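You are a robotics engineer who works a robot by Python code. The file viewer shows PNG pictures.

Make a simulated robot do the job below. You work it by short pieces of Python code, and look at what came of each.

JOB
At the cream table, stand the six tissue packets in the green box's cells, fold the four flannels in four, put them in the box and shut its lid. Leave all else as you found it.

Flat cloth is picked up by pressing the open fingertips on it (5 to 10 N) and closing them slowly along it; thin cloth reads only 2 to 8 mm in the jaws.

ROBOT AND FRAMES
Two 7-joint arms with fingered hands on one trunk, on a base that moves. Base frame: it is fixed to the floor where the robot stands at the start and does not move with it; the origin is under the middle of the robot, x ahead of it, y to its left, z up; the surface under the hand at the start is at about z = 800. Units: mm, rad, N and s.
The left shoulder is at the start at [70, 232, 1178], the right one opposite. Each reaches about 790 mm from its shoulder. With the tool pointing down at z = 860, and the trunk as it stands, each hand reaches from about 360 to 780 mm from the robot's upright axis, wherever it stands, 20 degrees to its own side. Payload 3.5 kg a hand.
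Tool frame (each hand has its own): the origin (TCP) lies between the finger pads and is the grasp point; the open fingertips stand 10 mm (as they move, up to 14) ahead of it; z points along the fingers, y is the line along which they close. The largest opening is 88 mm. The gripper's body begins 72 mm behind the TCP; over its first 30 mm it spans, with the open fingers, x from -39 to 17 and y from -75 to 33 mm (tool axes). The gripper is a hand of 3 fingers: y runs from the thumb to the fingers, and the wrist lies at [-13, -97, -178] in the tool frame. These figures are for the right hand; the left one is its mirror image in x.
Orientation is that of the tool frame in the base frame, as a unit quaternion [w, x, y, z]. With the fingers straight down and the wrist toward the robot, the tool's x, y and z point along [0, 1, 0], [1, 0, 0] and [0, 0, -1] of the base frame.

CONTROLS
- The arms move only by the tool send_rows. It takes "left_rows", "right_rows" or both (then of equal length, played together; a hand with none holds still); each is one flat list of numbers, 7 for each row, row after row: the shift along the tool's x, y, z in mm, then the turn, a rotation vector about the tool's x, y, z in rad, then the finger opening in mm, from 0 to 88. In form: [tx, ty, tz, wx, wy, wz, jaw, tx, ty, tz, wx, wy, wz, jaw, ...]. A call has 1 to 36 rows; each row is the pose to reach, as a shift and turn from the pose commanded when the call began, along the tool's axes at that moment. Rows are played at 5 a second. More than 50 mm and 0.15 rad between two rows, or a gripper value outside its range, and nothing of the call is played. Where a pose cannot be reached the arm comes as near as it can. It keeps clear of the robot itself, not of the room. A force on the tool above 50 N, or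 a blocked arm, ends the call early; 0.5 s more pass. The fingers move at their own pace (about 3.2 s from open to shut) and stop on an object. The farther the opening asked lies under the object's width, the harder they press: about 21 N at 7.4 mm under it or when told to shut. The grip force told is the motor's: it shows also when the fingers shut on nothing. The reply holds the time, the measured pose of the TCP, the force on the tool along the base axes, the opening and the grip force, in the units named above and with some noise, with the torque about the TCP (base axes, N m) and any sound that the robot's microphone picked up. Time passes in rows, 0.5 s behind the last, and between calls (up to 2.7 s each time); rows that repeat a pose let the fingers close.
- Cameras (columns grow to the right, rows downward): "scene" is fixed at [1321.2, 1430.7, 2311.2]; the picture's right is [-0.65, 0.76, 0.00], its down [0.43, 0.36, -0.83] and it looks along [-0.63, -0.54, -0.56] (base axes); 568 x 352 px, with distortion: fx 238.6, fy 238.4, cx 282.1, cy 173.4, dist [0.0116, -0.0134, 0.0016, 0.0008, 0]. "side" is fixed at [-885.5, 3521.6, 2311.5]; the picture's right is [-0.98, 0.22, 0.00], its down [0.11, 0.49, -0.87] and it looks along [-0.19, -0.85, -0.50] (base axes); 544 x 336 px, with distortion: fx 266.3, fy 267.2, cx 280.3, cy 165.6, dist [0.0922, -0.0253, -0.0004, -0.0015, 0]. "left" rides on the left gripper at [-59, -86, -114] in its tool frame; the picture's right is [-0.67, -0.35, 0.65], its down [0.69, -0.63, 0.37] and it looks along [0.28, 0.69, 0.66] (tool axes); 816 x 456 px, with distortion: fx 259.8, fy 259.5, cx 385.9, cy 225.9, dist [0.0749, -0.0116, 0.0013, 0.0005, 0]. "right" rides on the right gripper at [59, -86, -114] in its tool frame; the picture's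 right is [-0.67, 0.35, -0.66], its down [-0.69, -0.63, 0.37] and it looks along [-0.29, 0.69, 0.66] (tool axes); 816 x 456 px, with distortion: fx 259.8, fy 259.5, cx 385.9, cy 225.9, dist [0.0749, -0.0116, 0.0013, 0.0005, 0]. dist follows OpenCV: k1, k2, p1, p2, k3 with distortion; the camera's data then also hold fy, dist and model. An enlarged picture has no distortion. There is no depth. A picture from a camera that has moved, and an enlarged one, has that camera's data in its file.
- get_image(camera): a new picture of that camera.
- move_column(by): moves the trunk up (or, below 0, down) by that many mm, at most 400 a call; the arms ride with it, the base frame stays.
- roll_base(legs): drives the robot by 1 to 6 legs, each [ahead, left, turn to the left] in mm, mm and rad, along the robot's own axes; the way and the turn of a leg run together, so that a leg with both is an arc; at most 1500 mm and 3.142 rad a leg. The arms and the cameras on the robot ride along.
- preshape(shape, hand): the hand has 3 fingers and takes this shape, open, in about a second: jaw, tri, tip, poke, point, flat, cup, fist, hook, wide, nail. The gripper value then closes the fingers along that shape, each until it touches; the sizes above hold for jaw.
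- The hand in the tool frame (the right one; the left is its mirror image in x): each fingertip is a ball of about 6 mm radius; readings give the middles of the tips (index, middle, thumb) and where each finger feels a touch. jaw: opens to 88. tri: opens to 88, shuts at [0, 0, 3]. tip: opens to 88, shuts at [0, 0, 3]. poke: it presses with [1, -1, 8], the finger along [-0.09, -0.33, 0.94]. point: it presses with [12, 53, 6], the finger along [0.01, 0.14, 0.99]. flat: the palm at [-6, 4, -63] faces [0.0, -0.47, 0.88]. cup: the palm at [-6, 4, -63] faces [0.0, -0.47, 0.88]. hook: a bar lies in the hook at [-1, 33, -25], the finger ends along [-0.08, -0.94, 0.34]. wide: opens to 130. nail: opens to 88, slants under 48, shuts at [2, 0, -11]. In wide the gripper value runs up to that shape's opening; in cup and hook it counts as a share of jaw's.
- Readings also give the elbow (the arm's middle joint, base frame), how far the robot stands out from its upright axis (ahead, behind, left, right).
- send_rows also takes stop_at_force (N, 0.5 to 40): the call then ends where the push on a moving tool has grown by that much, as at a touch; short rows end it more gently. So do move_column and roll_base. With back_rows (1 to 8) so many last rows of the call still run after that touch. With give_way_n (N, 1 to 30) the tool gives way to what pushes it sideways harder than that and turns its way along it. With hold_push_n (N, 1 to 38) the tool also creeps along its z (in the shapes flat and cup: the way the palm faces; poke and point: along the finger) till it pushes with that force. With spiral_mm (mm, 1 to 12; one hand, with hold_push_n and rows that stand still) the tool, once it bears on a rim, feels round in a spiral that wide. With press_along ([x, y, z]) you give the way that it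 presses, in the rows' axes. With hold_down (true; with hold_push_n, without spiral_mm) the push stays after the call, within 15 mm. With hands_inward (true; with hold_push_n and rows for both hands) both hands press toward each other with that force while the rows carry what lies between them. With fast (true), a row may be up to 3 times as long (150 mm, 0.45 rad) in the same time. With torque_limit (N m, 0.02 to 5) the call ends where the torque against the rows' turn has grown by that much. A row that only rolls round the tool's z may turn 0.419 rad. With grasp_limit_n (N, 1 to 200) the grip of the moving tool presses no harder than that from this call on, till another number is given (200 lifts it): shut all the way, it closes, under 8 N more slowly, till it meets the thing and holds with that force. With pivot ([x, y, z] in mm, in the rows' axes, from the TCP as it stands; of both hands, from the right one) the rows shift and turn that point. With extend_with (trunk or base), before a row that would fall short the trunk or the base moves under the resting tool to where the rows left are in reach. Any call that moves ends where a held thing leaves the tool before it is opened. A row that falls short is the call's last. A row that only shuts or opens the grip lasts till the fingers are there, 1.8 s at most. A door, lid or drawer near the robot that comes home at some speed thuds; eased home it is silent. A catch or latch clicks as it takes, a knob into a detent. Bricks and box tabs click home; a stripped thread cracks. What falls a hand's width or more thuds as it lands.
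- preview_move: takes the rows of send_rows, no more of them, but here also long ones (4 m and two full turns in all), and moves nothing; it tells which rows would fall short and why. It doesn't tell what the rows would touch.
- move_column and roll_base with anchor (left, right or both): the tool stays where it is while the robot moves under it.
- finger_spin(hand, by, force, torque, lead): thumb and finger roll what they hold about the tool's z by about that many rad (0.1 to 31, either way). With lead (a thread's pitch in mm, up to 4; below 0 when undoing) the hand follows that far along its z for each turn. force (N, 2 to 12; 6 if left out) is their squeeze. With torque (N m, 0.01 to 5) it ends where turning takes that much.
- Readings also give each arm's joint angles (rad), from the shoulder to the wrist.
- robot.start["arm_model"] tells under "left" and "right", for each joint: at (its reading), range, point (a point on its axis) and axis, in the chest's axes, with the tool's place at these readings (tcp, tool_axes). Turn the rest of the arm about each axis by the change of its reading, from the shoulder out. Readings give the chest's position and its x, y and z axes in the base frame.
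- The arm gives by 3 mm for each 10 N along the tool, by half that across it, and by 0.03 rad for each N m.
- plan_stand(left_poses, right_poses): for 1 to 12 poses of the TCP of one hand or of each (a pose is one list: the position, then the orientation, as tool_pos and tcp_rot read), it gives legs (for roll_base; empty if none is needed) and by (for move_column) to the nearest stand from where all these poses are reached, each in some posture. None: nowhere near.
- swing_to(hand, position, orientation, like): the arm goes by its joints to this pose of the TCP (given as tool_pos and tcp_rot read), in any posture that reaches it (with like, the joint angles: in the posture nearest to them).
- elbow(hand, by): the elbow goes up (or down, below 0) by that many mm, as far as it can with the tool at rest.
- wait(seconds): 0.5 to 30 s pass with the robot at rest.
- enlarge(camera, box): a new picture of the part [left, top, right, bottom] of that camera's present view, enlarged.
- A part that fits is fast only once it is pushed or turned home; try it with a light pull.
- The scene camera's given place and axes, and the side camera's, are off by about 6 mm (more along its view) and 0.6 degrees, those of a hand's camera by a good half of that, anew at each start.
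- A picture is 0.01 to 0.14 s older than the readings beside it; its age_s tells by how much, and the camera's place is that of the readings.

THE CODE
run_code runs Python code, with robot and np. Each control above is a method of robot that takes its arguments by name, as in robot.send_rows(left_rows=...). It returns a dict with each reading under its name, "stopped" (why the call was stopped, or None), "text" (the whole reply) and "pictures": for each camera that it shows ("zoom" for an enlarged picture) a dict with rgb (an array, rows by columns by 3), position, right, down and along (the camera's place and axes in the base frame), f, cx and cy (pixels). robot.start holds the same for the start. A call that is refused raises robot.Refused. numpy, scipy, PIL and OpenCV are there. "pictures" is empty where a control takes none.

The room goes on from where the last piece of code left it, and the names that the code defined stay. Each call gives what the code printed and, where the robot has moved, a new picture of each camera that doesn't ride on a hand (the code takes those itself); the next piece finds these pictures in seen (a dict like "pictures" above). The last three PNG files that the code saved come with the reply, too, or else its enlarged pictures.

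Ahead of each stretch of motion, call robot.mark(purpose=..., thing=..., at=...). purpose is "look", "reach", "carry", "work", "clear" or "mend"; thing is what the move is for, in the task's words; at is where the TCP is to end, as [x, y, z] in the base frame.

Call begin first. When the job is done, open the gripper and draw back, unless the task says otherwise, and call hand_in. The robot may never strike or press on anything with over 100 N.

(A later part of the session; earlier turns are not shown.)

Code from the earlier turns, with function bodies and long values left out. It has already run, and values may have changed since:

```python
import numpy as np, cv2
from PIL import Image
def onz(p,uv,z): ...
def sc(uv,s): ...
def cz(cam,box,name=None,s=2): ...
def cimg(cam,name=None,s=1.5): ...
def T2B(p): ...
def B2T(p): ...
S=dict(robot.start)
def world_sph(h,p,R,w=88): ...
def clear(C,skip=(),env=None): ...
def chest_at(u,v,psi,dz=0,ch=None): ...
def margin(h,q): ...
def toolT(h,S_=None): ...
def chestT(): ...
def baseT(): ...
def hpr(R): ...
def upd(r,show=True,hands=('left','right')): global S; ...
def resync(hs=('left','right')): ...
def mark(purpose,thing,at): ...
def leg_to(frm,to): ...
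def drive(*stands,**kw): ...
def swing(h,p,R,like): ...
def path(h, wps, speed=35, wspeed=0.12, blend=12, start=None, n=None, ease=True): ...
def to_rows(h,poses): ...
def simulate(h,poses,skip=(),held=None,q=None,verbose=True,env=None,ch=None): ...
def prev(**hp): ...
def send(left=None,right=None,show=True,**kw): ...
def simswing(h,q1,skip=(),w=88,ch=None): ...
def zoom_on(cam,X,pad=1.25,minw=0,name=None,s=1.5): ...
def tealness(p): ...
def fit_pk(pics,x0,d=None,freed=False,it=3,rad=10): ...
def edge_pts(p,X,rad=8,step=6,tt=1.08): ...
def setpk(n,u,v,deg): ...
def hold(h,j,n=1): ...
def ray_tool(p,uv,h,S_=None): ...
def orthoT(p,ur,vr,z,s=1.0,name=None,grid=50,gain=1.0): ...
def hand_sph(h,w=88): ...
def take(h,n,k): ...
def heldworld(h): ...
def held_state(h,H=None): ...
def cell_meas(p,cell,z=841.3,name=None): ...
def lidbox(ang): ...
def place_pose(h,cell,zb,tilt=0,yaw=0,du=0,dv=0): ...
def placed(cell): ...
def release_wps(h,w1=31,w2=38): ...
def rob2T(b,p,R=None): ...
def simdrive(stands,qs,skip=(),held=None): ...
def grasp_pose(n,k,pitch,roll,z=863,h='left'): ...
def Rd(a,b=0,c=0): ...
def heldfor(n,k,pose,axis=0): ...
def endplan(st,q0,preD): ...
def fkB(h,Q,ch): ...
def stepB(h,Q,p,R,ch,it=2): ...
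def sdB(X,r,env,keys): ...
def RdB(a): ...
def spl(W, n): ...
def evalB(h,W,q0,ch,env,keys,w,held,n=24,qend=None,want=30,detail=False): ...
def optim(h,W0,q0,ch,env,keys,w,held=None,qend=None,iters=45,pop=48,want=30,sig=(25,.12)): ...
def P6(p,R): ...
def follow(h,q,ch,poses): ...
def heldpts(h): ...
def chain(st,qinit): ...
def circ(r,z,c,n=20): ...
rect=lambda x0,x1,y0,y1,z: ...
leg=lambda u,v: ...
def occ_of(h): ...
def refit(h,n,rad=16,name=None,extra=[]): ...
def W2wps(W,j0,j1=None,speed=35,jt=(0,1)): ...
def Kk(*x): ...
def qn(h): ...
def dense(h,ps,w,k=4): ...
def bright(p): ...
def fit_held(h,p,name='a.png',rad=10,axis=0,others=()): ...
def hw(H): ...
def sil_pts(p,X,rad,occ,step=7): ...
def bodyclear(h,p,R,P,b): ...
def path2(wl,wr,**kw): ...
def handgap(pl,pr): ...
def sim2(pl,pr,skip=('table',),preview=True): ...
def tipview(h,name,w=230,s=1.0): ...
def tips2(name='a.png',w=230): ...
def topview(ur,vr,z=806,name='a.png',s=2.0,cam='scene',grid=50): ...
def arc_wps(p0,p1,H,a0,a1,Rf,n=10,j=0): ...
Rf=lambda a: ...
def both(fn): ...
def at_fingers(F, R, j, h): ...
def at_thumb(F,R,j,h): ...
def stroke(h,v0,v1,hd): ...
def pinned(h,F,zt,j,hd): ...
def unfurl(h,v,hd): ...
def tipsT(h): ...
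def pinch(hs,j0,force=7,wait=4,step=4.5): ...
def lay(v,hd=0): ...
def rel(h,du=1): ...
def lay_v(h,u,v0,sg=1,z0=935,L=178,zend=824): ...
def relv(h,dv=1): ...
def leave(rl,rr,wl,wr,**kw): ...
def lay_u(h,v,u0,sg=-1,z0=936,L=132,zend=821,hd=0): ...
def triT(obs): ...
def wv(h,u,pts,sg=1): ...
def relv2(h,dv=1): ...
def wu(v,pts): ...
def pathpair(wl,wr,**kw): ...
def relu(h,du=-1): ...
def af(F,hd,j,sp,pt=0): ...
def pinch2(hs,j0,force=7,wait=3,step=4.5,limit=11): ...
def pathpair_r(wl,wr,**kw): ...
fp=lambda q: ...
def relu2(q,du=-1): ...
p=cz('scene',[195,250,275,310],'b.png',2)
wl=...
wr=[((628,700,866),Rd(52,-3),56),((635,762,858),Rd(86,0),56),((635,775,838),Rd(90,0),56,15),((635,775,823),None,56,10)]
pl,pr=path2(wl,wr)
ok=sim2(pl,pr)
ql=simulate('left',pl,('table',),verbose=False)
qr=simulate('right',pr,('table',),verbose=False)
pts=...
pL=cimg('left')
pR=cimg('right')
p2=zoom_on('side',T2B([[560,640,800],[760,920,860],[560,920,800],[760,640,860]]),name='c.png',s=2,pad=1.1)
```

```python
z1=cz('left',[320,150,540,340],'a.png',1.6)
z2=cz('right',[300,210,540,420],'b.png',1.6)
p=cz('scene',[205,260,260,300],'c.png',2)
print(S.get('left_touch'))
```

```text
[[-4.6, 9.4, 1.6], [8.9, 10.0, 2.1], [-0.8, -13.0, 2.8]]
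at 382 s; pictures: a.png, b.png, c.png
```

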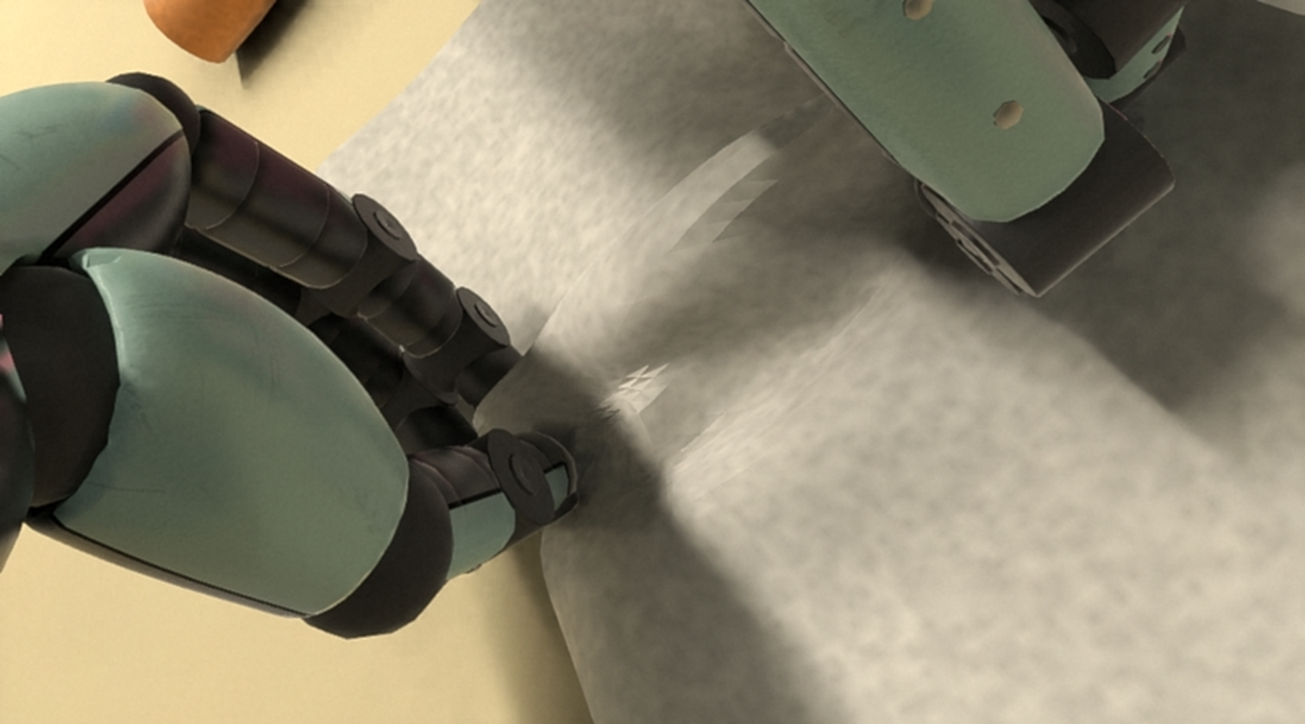

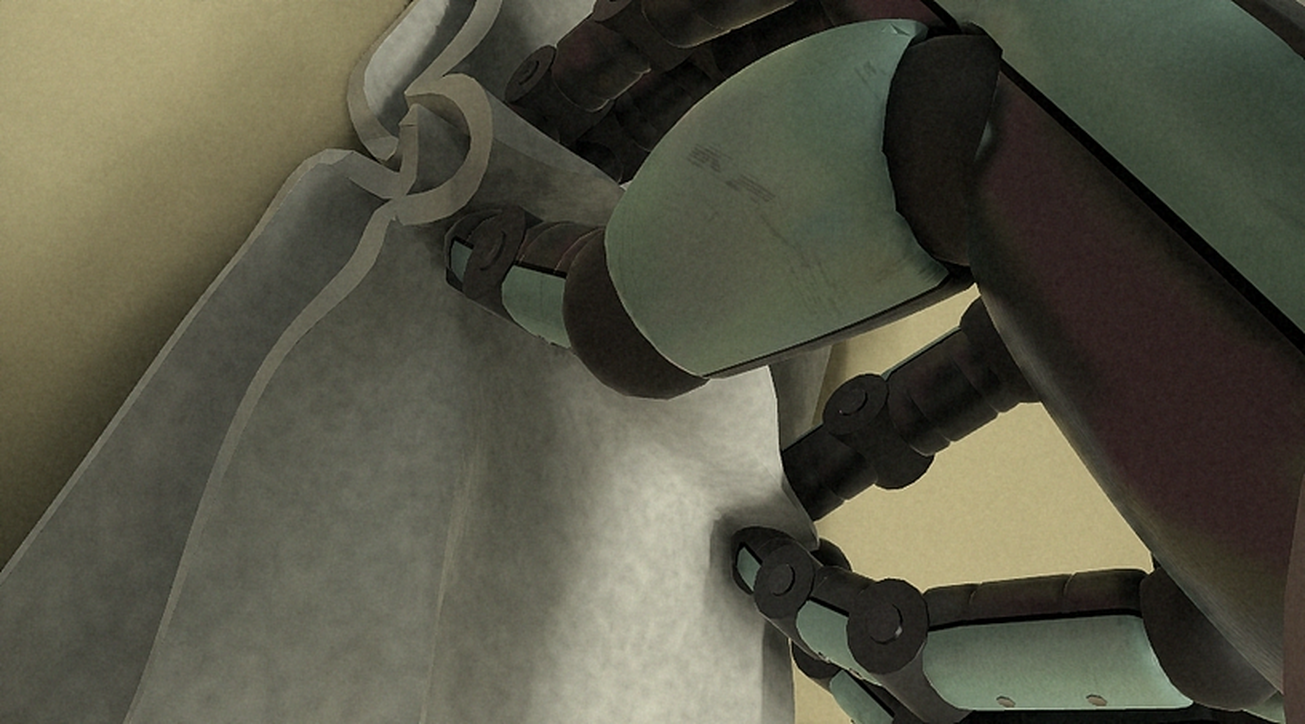

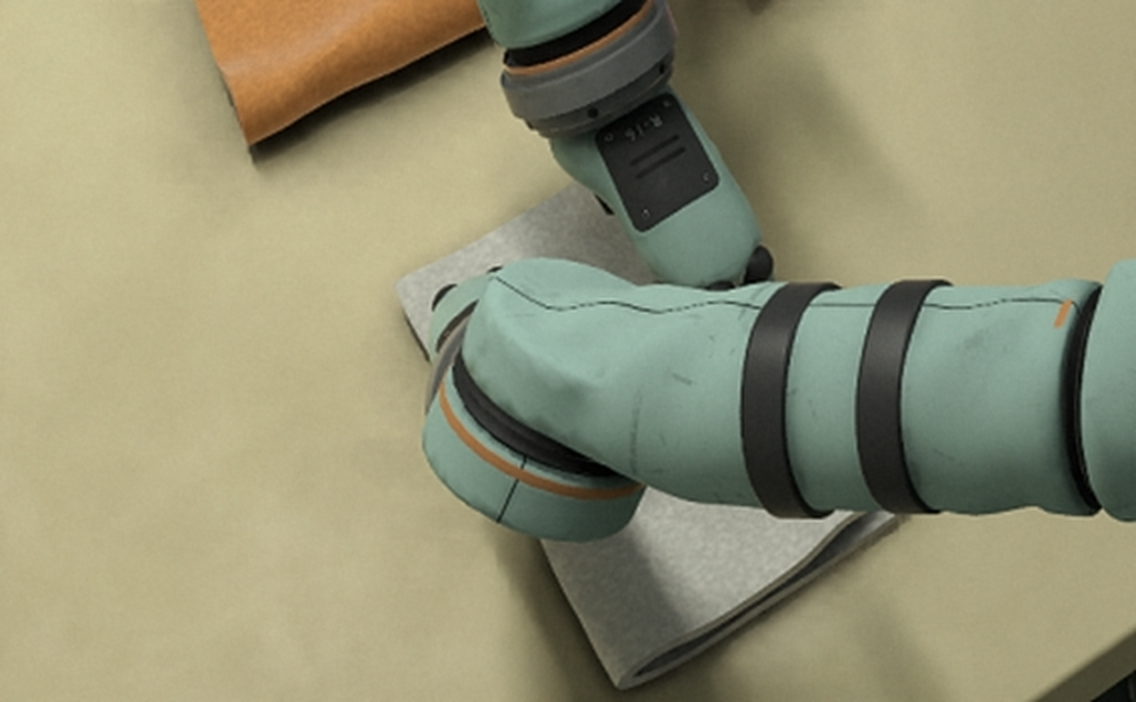

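```python
pl,pr=path2([((715,776,840),Rd(-90,0),0,10),((712,790,868),Rd(-90,0),0,16)],[((635.5,776,840),Rd(90,0),0,10),((634,790,868),Rd(90,0),0,16)])
mark('work','white flannel',(665,862,930))
send(pl,pr)
z1=cz('left',[300,130,600,380],'a.png',1.5)
z2=cz('right',[200,160,540,456],'b.png',1.5)
p2=zoom_on('side',T2B([[560,640,800],[760,920,880],[560,920,800],[760,640,880]]),name='c.png',s=2,pad=1.0)
```

```text
t 383.9 stopped: None | base [161.808 750.176   0.   ] chest z 1156.6
   left joints allow a turn about the tool's z of : [0.698, -0.524]
   right joints allow a turn about the tool's z of : [2.094, -1.222]
  left [713.  791.2 867.4] [-90.1   0.   -0.1] w 5.5 gf 20.9 F [ 1.2 -0.4 -1.3] q [ 1.35  0.65 -1.25  1.22  2.22 -1.13 -0.63] el [ 512. 1078. 1099.]
  right [633.7 789.9 867. ] [89.9 -0.5  0.2] w 12.0 gf 20.4 F [0.3 0.4 0. ] q [ 1.24  0.55 -1.13  1.52  1.82 -1.16 -0.18] el [ 505.  442. 1060.]
   off target [ 1.   1.2 -0.6] [-0.     0.002 -0.002]
   off target [-0.3 -0.1 -1. ] [-0.008  0.003 -0.002]
at 384 s; pictures: scene, side, a.png, b.png, c.png
```

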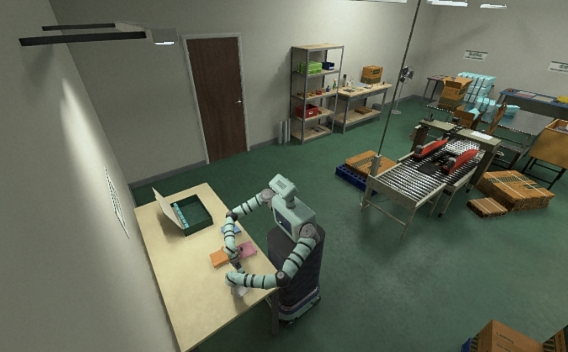

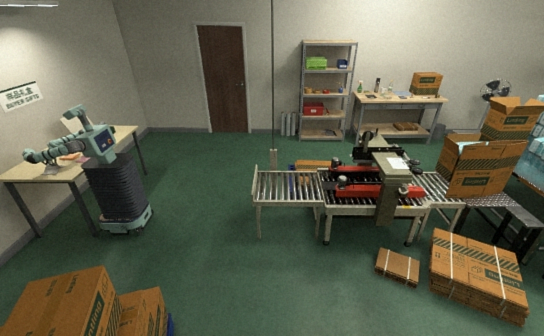

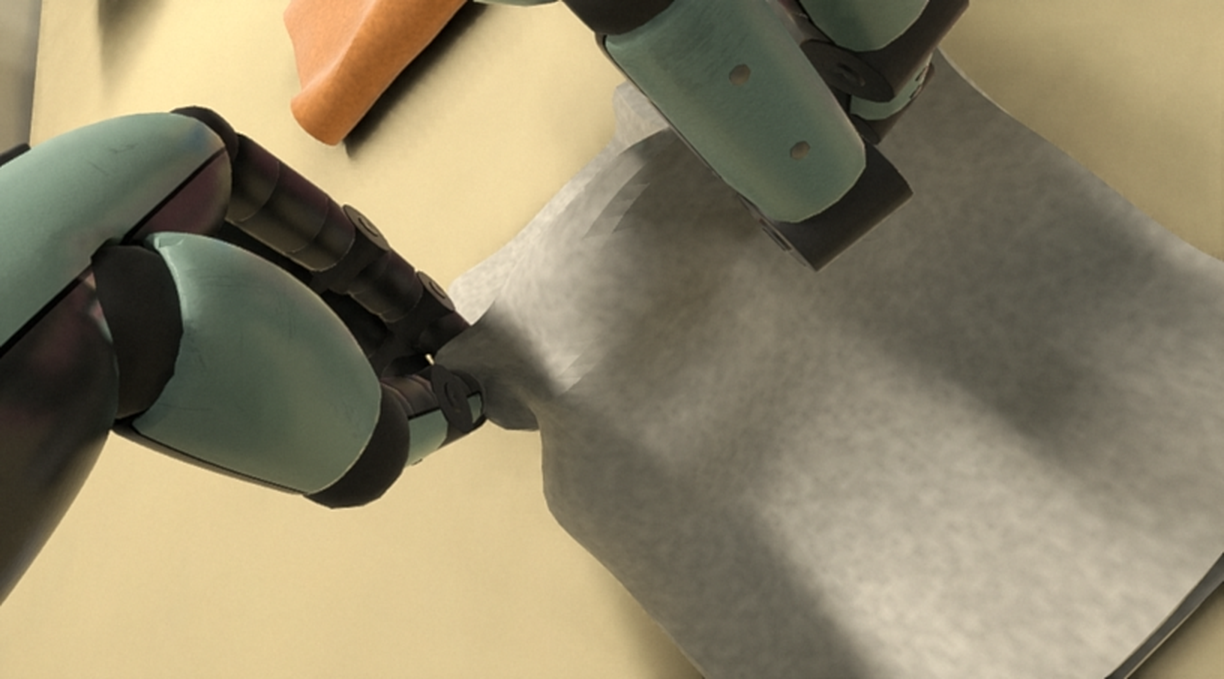

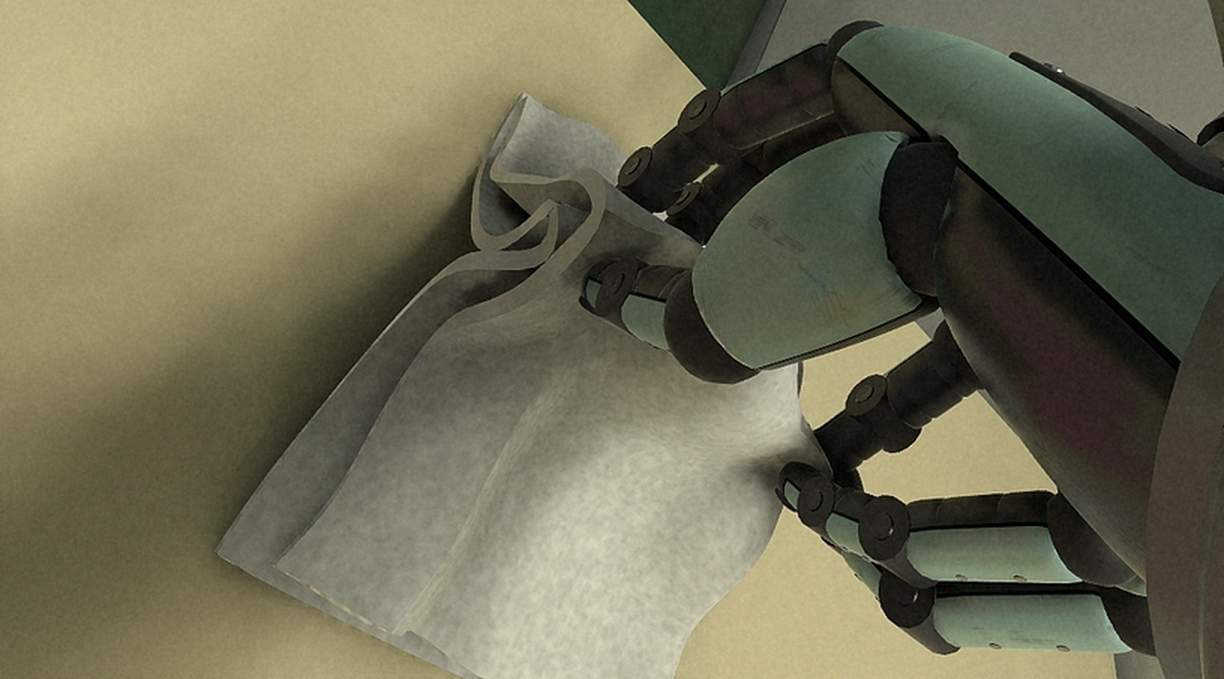

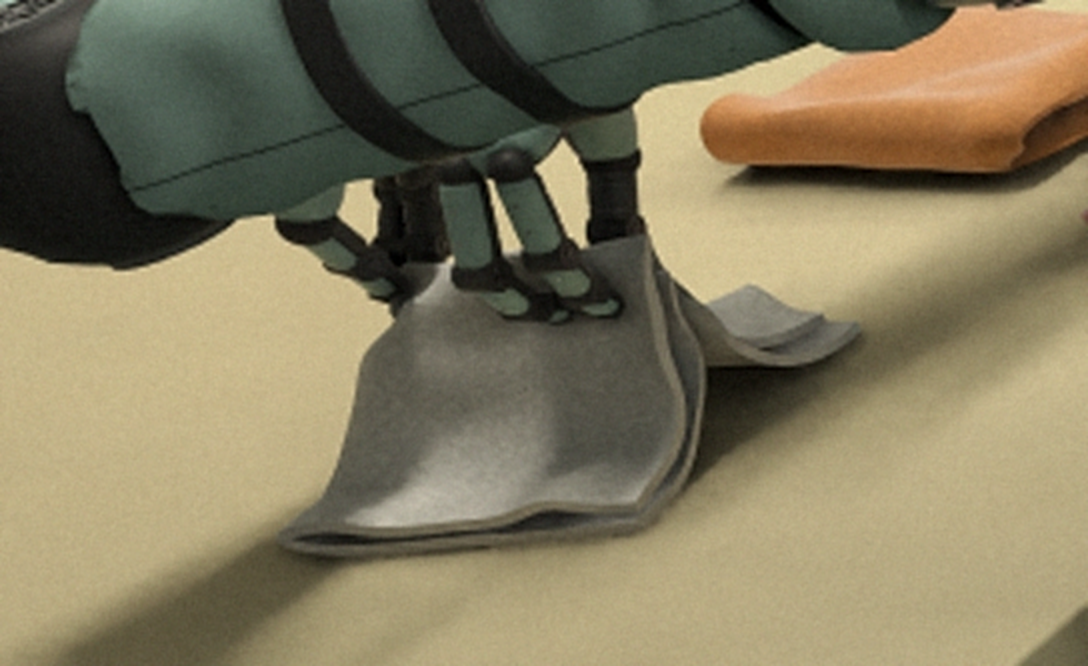

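```python
pl,pr=path2([((707,820,912),Rd(-90,0),0,20),((704,862,932),Rd(-90,0),0,18)],[((629,820,912),Rd(90,0),0,20),((626,862,932),Rd(90,0),0,18)])
ok=sim2(pl,pr)
if ok: send(pl,pr)
pL=cimg('left');pR=cimg('right'); Image.fromarray(np.hstack([pL['rgb'],pR['rgb']])).save('a.png')
p=cz('scene',[215,260,280,310],'b.png',2)
p2=zoom_on('side',T2B([[570,780,800],[750,940,940],[570,940,800],[750,780,940]]),name='c.png',s=2,pad=1.1)
```

```text
sim left: n=7 hand (345.8, 'wall', 20, 0) arm (373.1, 'wall', 10, 0) held (1000000000.0,) ikerr 0.0 margin 0.51 q [ 1.38  0.89 -1.2   1.39  2.35 -1.25 -0.6 ] el [ 494. 1138. 1135.]
sim right: n=7 hand (423.8, 'wall', 20, 0) arm (276.0, 'bf', 5, 0) held (1000000000.0,) ikerr 0.0 margin 0.81 q [ 1.42  0.41 -1.13  1.44  1.86 -1.2  -0.02] el [ 527.  501. 1098.]
hand gap 22
['every row is in reach']
t 386.4 stopped: None | base [161.808 750.176   0.   ] chest z 1155.9
   left joints allow a turn about the tool's z of : [1.222, -1.396]
   right joints allow a turn about the tool's z of : [2.269, -1.222]
  left [705.3 862.9 932.1] [-90.1   0.1  -0.1] w 5.5 gf 21.1 F [ 1.4 -1.4 -1. ] q [ 1.39  0.9  -1.22  1.4   2.36 -1.25 -0.6 ] el [ 491. 1139. 1139.]
  right [626.  862.5 930.3] [89.9 -0.5  0.2] w 12.0 gf 20.7 F [-0.2  1.4 -1. ] q [ 1.43  0.4  -1.13  1.45  1.86 -1.21 -0.  ] el [ 526.  501. 1099.]
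   off target [1.3 0.9 0.1] [-0.002  0.002 -0.002]
   off target [-0.   0.5 -1.7] [-0.008  0.003 -0.002]
at 387 s; pictures: scene, side, a.png, b.png, c.png
```

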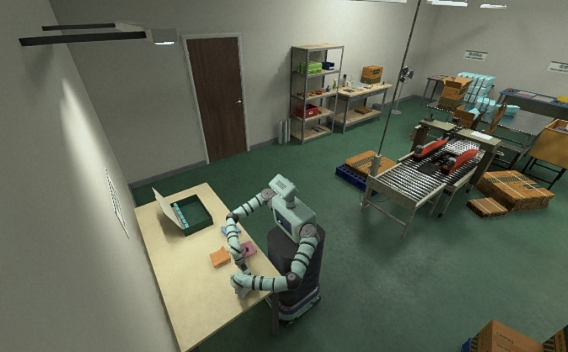

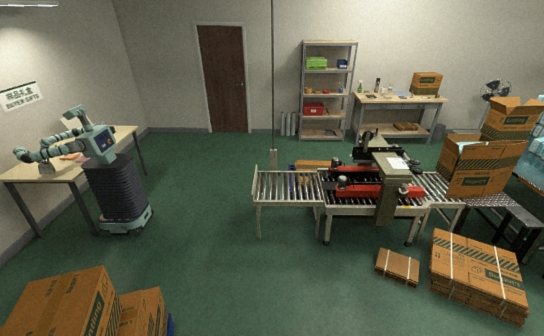

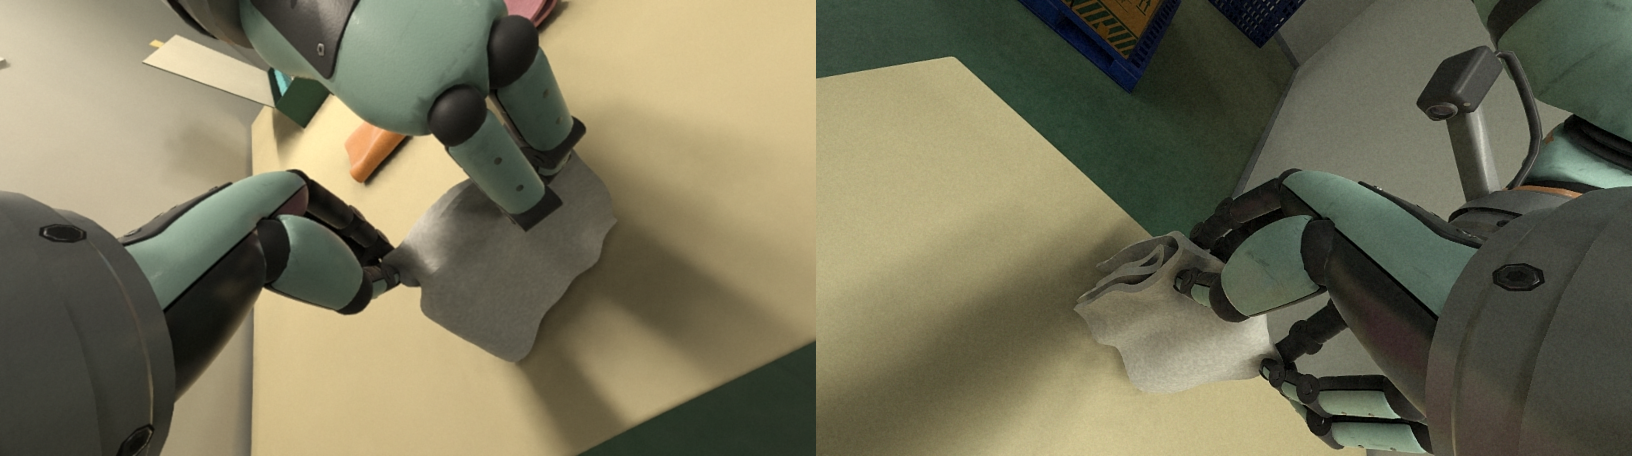

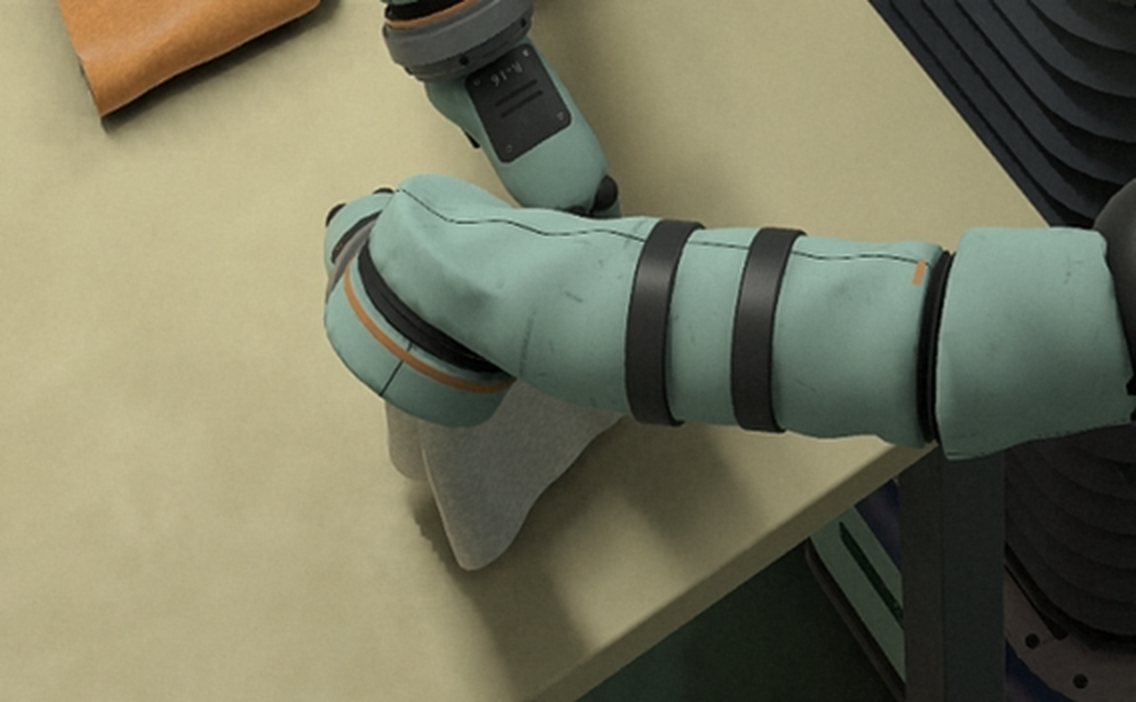

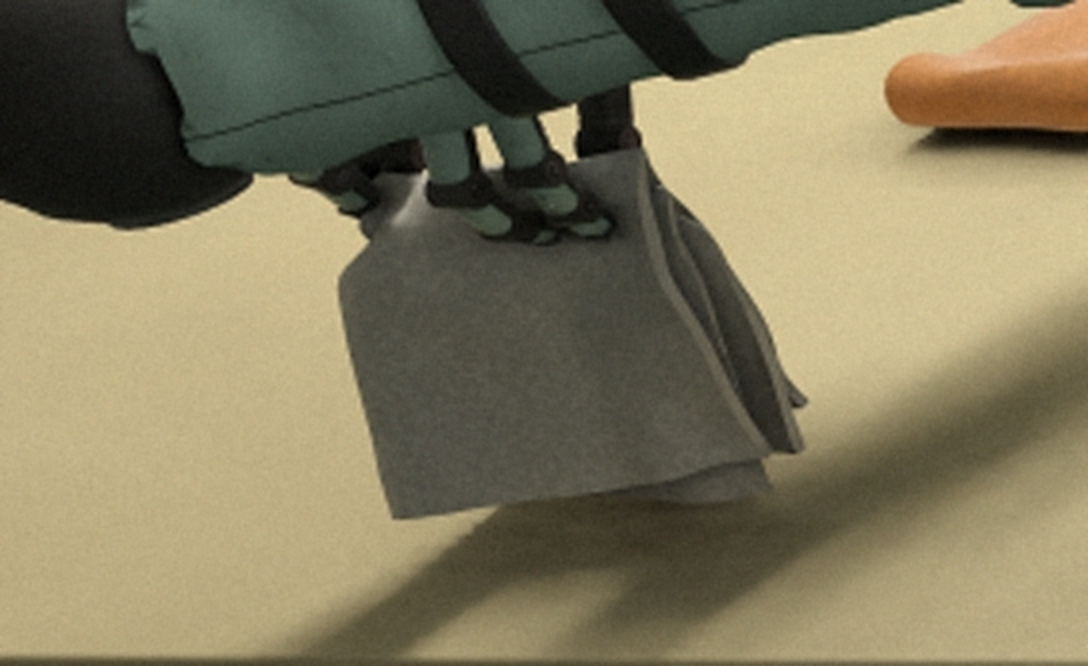

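```python
print('+v far',triT([(p,sc((472,569),2)),(pL,(516,361)),(p2,sc((393,518),2))]))
print('-v far',triT([(p,sc((412,477),2)),(pR,(1140-816,390))]))
print('-v near',triT([(p2,sc((805,405),2)),(pR,(1074-816,308))]))
print('+v near',triT([(p2,sc((768,455),2)),(pL,(617,222))]))
```

```text
+v far (array([707.6, 909.6, 826.6]), array([2.7, 3.3, 1.1]))
-v far (array([704.8, 833.5, 786.4]), array([0.1, 0.1]))
-v near (array([602.8, 841.5, 834.7]), array([1.2, 1.2]))
+v near (array([594.6, 878. , 834.1]), array([1.9, 1.9]))
at 387 s; pictures: none, as the robot has not moved
```

```python
pts=[(848,912,5,13),(812,899,10,12),(772,886,12,12),(738,872,11,12),(712,853,9,12),(696,836,8,11),(689,826,7,8)]
pl,pr=path2(wv('left',704,pts,-1),wv('right',626,pts,-1))
ok=sim2(pl,pr)
if ok and handgap(pl,pr)>15:
    mark('work','white flannel',(665,689,826))
    send(pl,pr)
pL=cimg('left');pR=cimg('right'); Image.fromarray(np.hstack([pL['rgb'],pR['rgb']])).save('a.png')
p=cz('scene',[205,250,270,300],'b.png',2)
p2=zoom_on('side',T2B([[570,660,800],[750,830,860],[570,830,800],[750,660,860]]),name='c.png',s=2,pad=1.1)
```

```text
sim left: n=19 hand (353.0, 'wall', 20, 0) arm (377.7, 'wall', 10, 11) held (1000000000.0,) ikerr 0.0 margin 0.53 q [ 1.44  0.28 -1.36  0.9   2.11 -1.11 -0.52] el [ 525.  965. 1085.]
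sim right: n=19 hand (356.0, 'bl', 20, 18) arm (207.6, 'bl', 5, 18) held (1000000000.0,) ikerr 0.0 margin 0.82 q [ 0.95  0.78 -0.98  1.62  1.94 -1.09 -0.54] el [ 448.  358. 1020.]
hand gap 22
['every row is in reach']
t 392.0 stopped: None | base [161.808 750.176   0.   ] chest z 1156.9
   left joints allow a turn about the tool's z of : [0.349, -1.396]
   right joints allow a turn about the tool's z of : [2.618, -1.222]
  left [704.9 689.8 825.1] [-90.2  -7.5  -0. ] w 5.5 gf 21.2 F [0.8 0.8 0.6] q [ 1.44  0.29 -1.35  0.92  2.09 -1.12 -0.51] el [ 522.  966. 1086.]
  right [625.8 686.9 825.7] [90.1  6.9  0.3] w 10.8 gf 21.1 F [-0.4  2.2  2.4] q [ 0.95  0.78 -0.97  1.63  1.94 -1.1  -0.53] el [ 446.  357. 1021.]
   off target [ 0.9  0.8 -0.9] [ 0.009  0.001 -0.003]
   off target [-0.2 -2.1 -0.3] [-0.002  0.005  0.002]
at 392 s; pictures: scene, side, a.png, b.png, c.png
```

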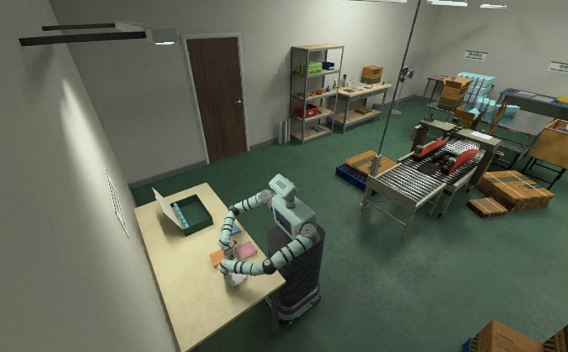

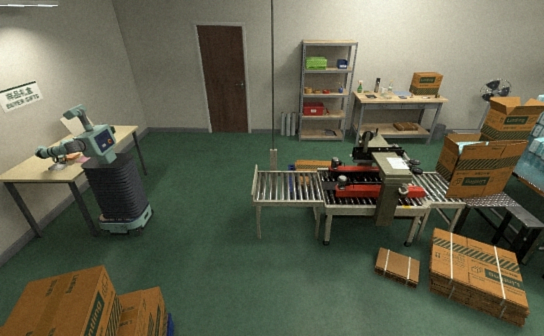

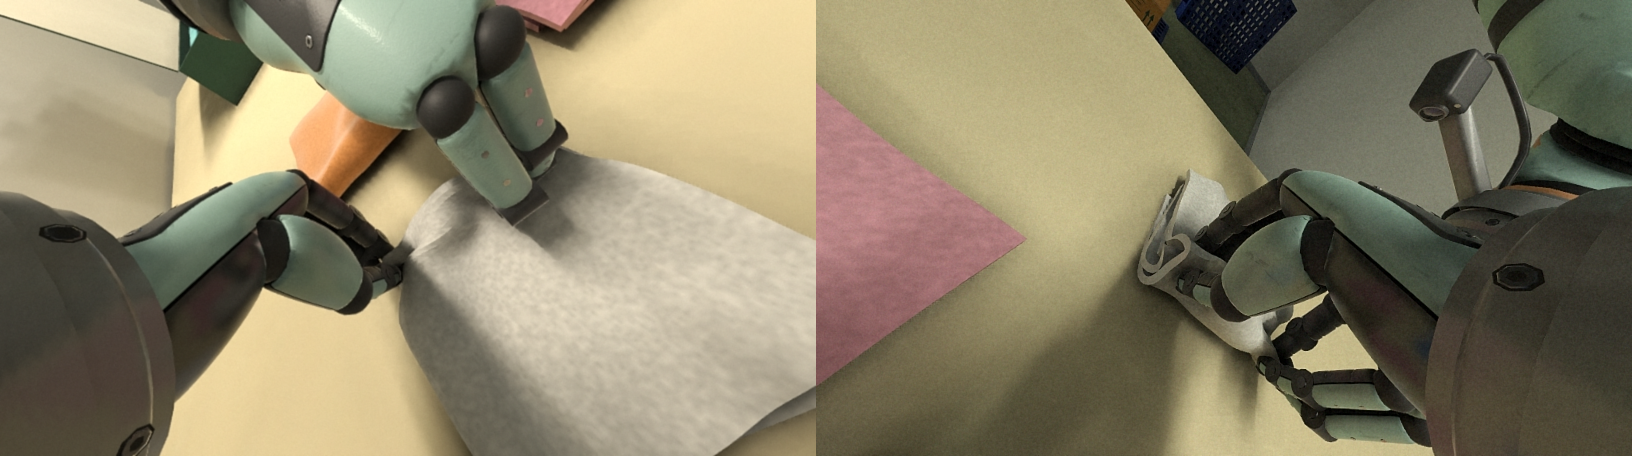

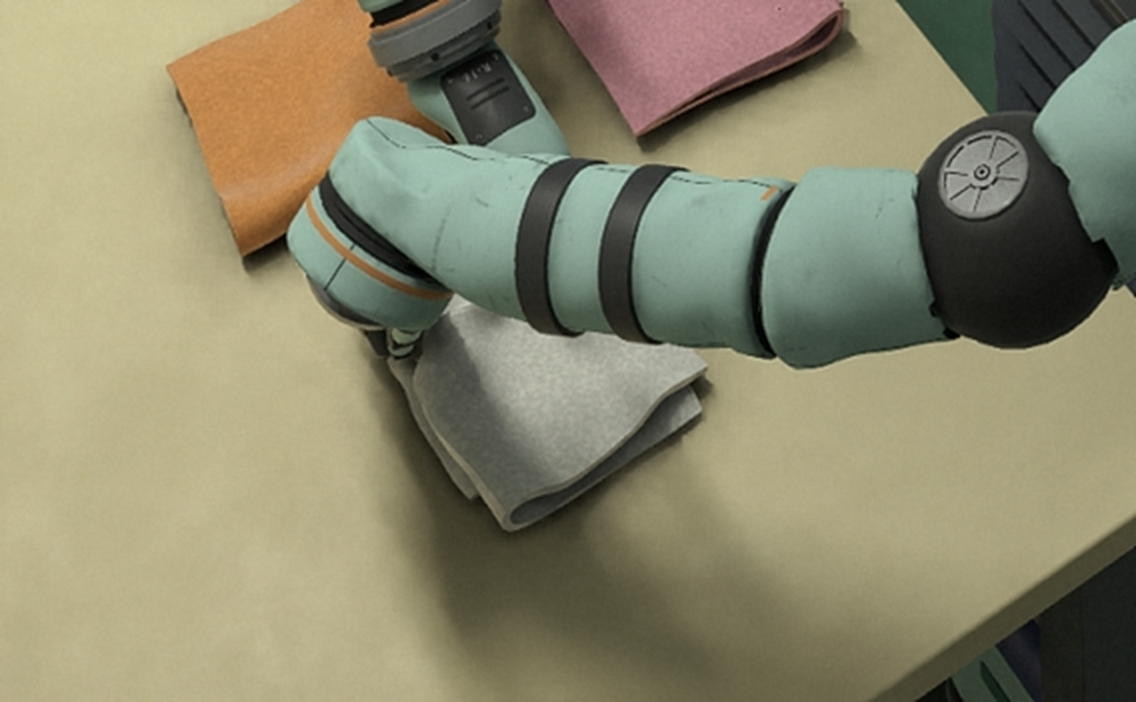

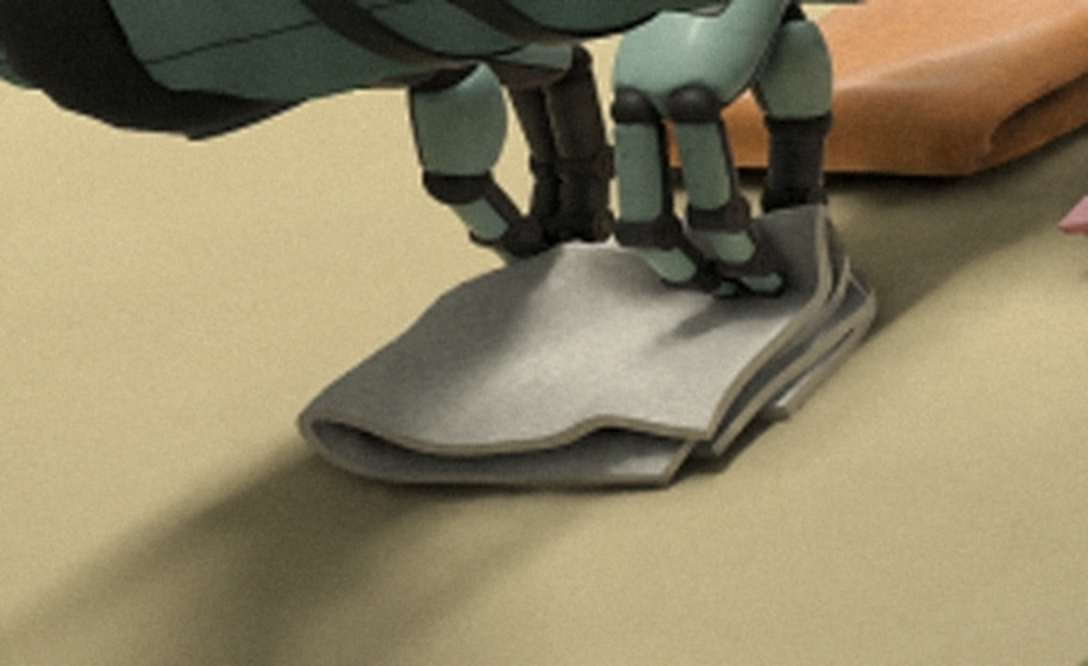

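```python
print('top near (layer4)',triT([(p,sc((706,365),2)),(p2,sc((712,434),2))]))
print('layer3 near',triT([(p,sc((700,412),2)),(p2,sc((668,482),2))]))
print('layer2 near',B2T(onz(p2,sc((716,452),2),811)[0]).round(1))
print('layer1 near',B2T(onz(p2,sc((786,412),2),806)[0]).round(1))
print('top far',triT([(p,sc((505,525),2)),(p2,sc((302,422),2))]))
print('bottom far',B2T(onz(p,sc((473,498),2),808)[0]).round(1))
z2=cz('right',[290,150,480,380],'a.png',1.8)
z3=zoom_on('side',T2B([[580,670,800],[640,800,850],[580,800,800],[640,670,850]]),name='b.png',s=2,pad=1.1)
```

```text
top near (layer4) (array([591.5, 780.5, 813.7]), array([0.2, 0.2]))
layer3 near (array([602.8, 792.9, 801.7]), array([0.2, 0.2]))
layer2 near [586.2 788.1 811. ]
layer1 near [587.5 753.5 806. ]
top far (array([709. , 803. , 828.8]), array([2.1, 2.1]))
bottom far [712.3 771.8 808. ]
at 392 s; pictures: a.png, b.png
```

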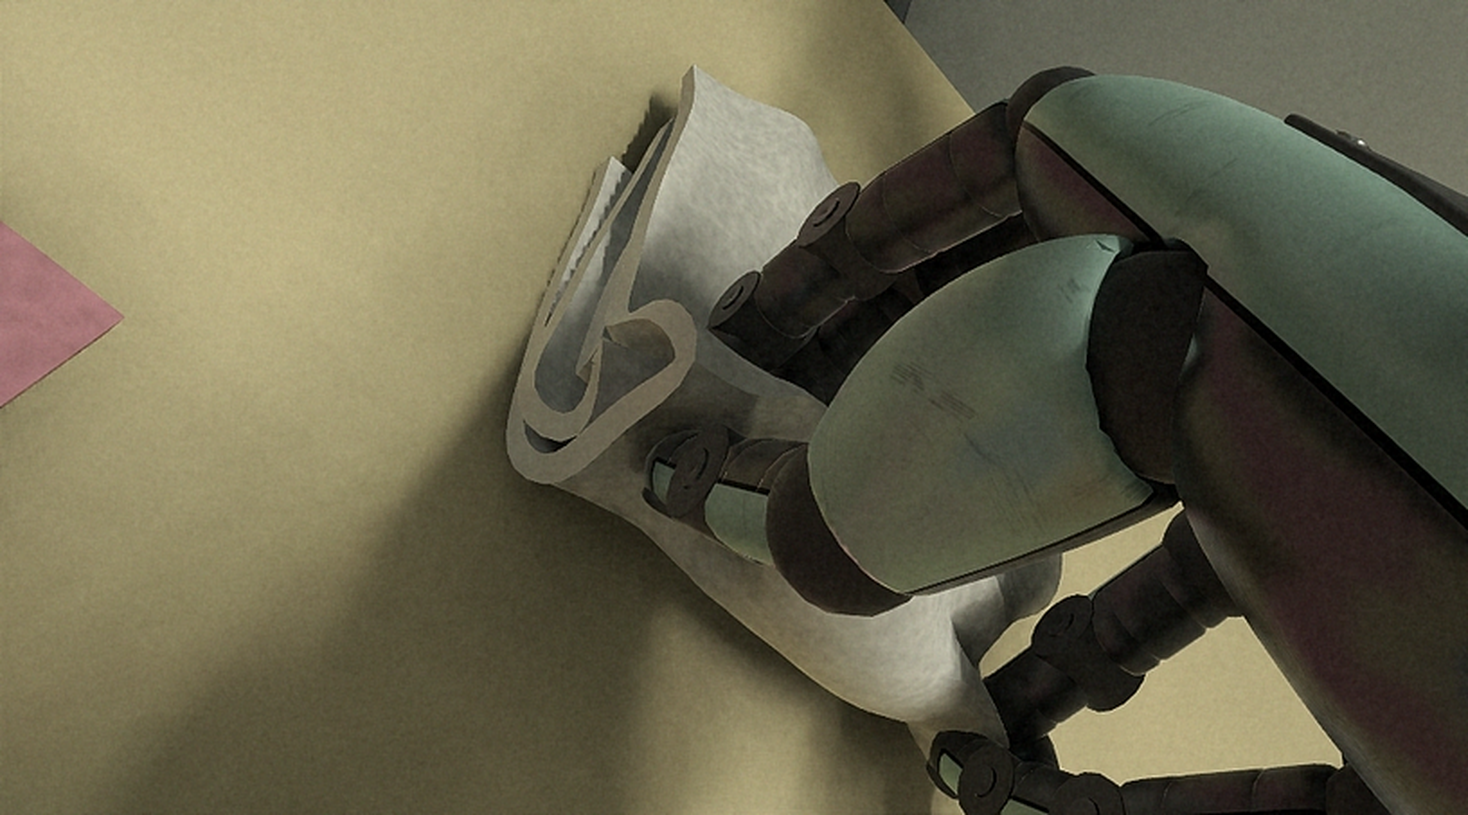

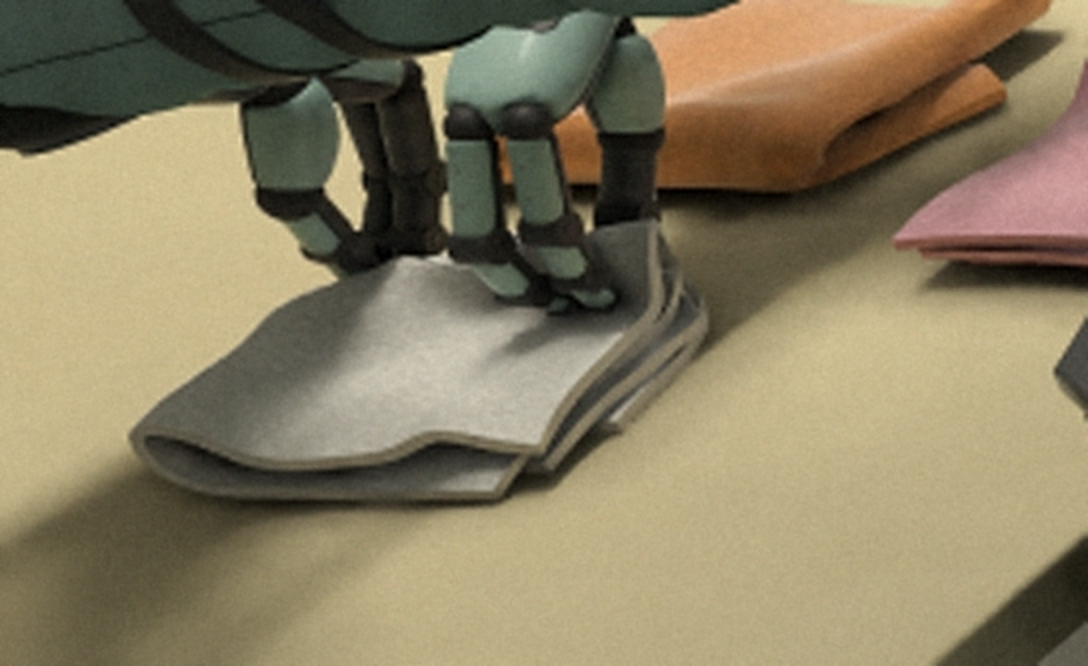

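```python
pts=[(715,880,3,16),(790,975,0,26),(862,1018,0,24)]
wl=[(np.array([u,v,z]),Rd(-90,-pt),0,sp) for (v,z,pt,sp),u in zip(pts,(705,710,714))]
wr=[(np.array([u,v,z]),Rd(90,pt),0,sp) for (v,z,pt,sp),u in zip(pts,(627,632,636))]
pl,pr=pathpair(wl,wr)
ok=sim2(pl,pr)
ql=simulate('left',pl,verbose=False); qr=simulate('right',pr,verbose=False)
simdrive([(162,-70,0)],{'left':ql,'right':qr})
chb=chest_at(162,-70,0)
ptsA=[(52,960,20,20),(42,916,35,13),(8,901,35,12),(-32,887,25,12),(-68,873,15,12),(-96,855,7,12),(-112,839,3,11),(-120,829,0,8)]
out={}
for h,u,q,st in(('left',714,ql,pl[-1]),('right',636,qr,pr[-1])):
    st2=(st[0]+[0,-820,0],st[1],0)
    pp=path(h,wv(h,u,ptsA,-1),start=st2); e=pp[-1]
    pp+=[(e[0]+[0,-2,2],e[1],46),(e[0]+[0,-2,30],e[1],46),(e[0]+[0,-2,60],e[1],46)]
    simulate(h,pp,('table',),q=q,ch=chb); out[h]=pp
    print([clear(world_sph(h,a_[0],a_[1],a_[2]),('table',))[:2] for a_ in pp[::2]+pp[-3:]])
print(len(out['left']),len(out['right']),handgap(out['left'],out['right']))
```

```text
sim left: n=13 hand (343.0, 'wall', 20, 12) arm (372.1, 'wall', 10, 12) held (1000000000.0,) ikerr 0.0 margin 0.38 q [ 1.52  0.92 -1.15  1.35  2.48 -1.43 -0.49] el [ 498. 1132. 1176.]
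sim right: n=13 hand (363.1, 'bl', 20, 0) arm (208.8, 'bf', 5, 0) held (1000000000.0,) ikerr 0.0 margin 0.82 q [ 1.58  0.44 -1.07  1.41  2.04 -1.33  0.03] el [ 535.  505. 1151.]
hand gap 22
['every row is in reach']
left (119.5, 'bl', 0, [162.0, 94.0, 0.0])
right (119.6, 'bl', 1, [162.0, 39.4, 0.0])
body (33.0, 'table', 2, [161.9, 258.1, 0.0])
sim left: n=27 hand (22.3, 'br', 5, 24) arm (100.5, 'p3', 10, 23) held (1000000000.0,) ikerr 0.0 margin 0.42 q [ 1.44  0.42 -1.22  1.05  2.15 -1.16 -0.51] el [ 529.  181. 1100.]
[(122.0, 'lid'), (87.3, 'p3'), (60.7, 'p3'), (43.4, 'p3'), (38.7, 'p3'), (38.2, 'p4'), (37.5, 'p4'), (35.7, 'p5'), (35.2, 'p5'), (35.0, 'p5'), (31.7, 'ins'), (28.9, 'p5'), (22.3, 'br'), (30.1, 'br'), (22.3, 'br'), (22.3, 'br'), (30.1, 'br')]
sim right: n=27 hand (23.8, 'br', 18, 23) arm (57.3, 'br', 9, 9) held (1000000000.0,) ikerr 0.0 margin 0.79 q [ 1.14  0.78 -1.    1.67  1.95 -1.26 -0.27] el [ 480. -451. 1063.]
[(120.7, 'bf'), (87.9, 'bf'), (66.4, 'bf'), (50.4, 'bf'), (38.0, 'bf'), (35.2, 'bf'), (40.9, 'bf'), (44.5, 'bf'), (44.0, 'bf'), (43.0, 'bf'), (36.6, 'br'), (26.0, 'br'), (25.1, 'br'), (35.3, 'br'), (25.1, 'br'), (29.7, 'br'), (35.3, 'br')]
27 27 22
at 392 s; pictures: scene, side
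```

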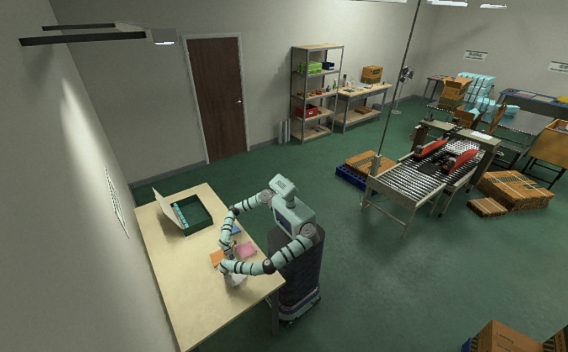

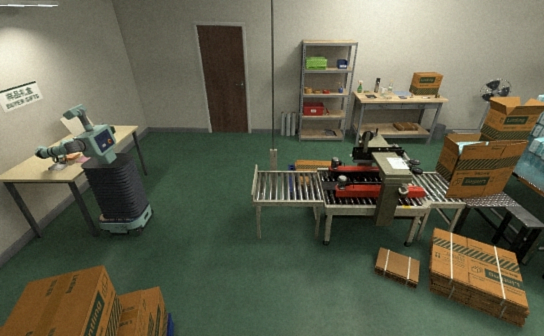

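```python
mark('carry','white flannel',(675,-120,829))
r=send(pl,pr)
pL=cimg('left');pR=cimg('right'); Image.fromarray(np.hstack([pL['rgb'],pR['rgb']])).save('a.png')
p2=zoom_on('side',T2B([[570,780,880],[750,940,1030],[570,940,880],[750,780,1030]]),name='c.png',s=2,pad=1.1)
p=cz('scene',[190,228,270,285],'b.png',2)
```

```text
t 395.7 stopped: None | base [161.808 750.176   0.   ] chest z 1156.2
   left joints allow a turn about the tool's z of : [0.698, -1.396]
   right joints allow a turn about the tool's z of : [2.094, -1.047]
  left [ 715.   862.3 1017.8] [-90.1  -0.4  -0.4] w 5.3 gf 21.6 F [ 0.9 -1.4 -1. ] q [ 1.53  0.92 -1.17  1.35  2.49 -1.44 -0.48] el [ 497. 1132. 1180.]
  right [ 635.8  863.  1015.5] [90.2 -0.3 -0. ] w 9.0 gf 20.9 F [-0.9  0.2  0.1] q [ 1.58  0.44 -1.07  1.42  2.04 -1.34  0.04] el [ 533.  506. 1151.]
   off target [ 1.   0.3 -0.2] [ 0.007  0.007 -0.002]
   off target [-0.2  1.  -2.5] [-0.006 -0.001  0.004]
at 396 s; pictures: scene, side, a.png, c.png, b.png
```

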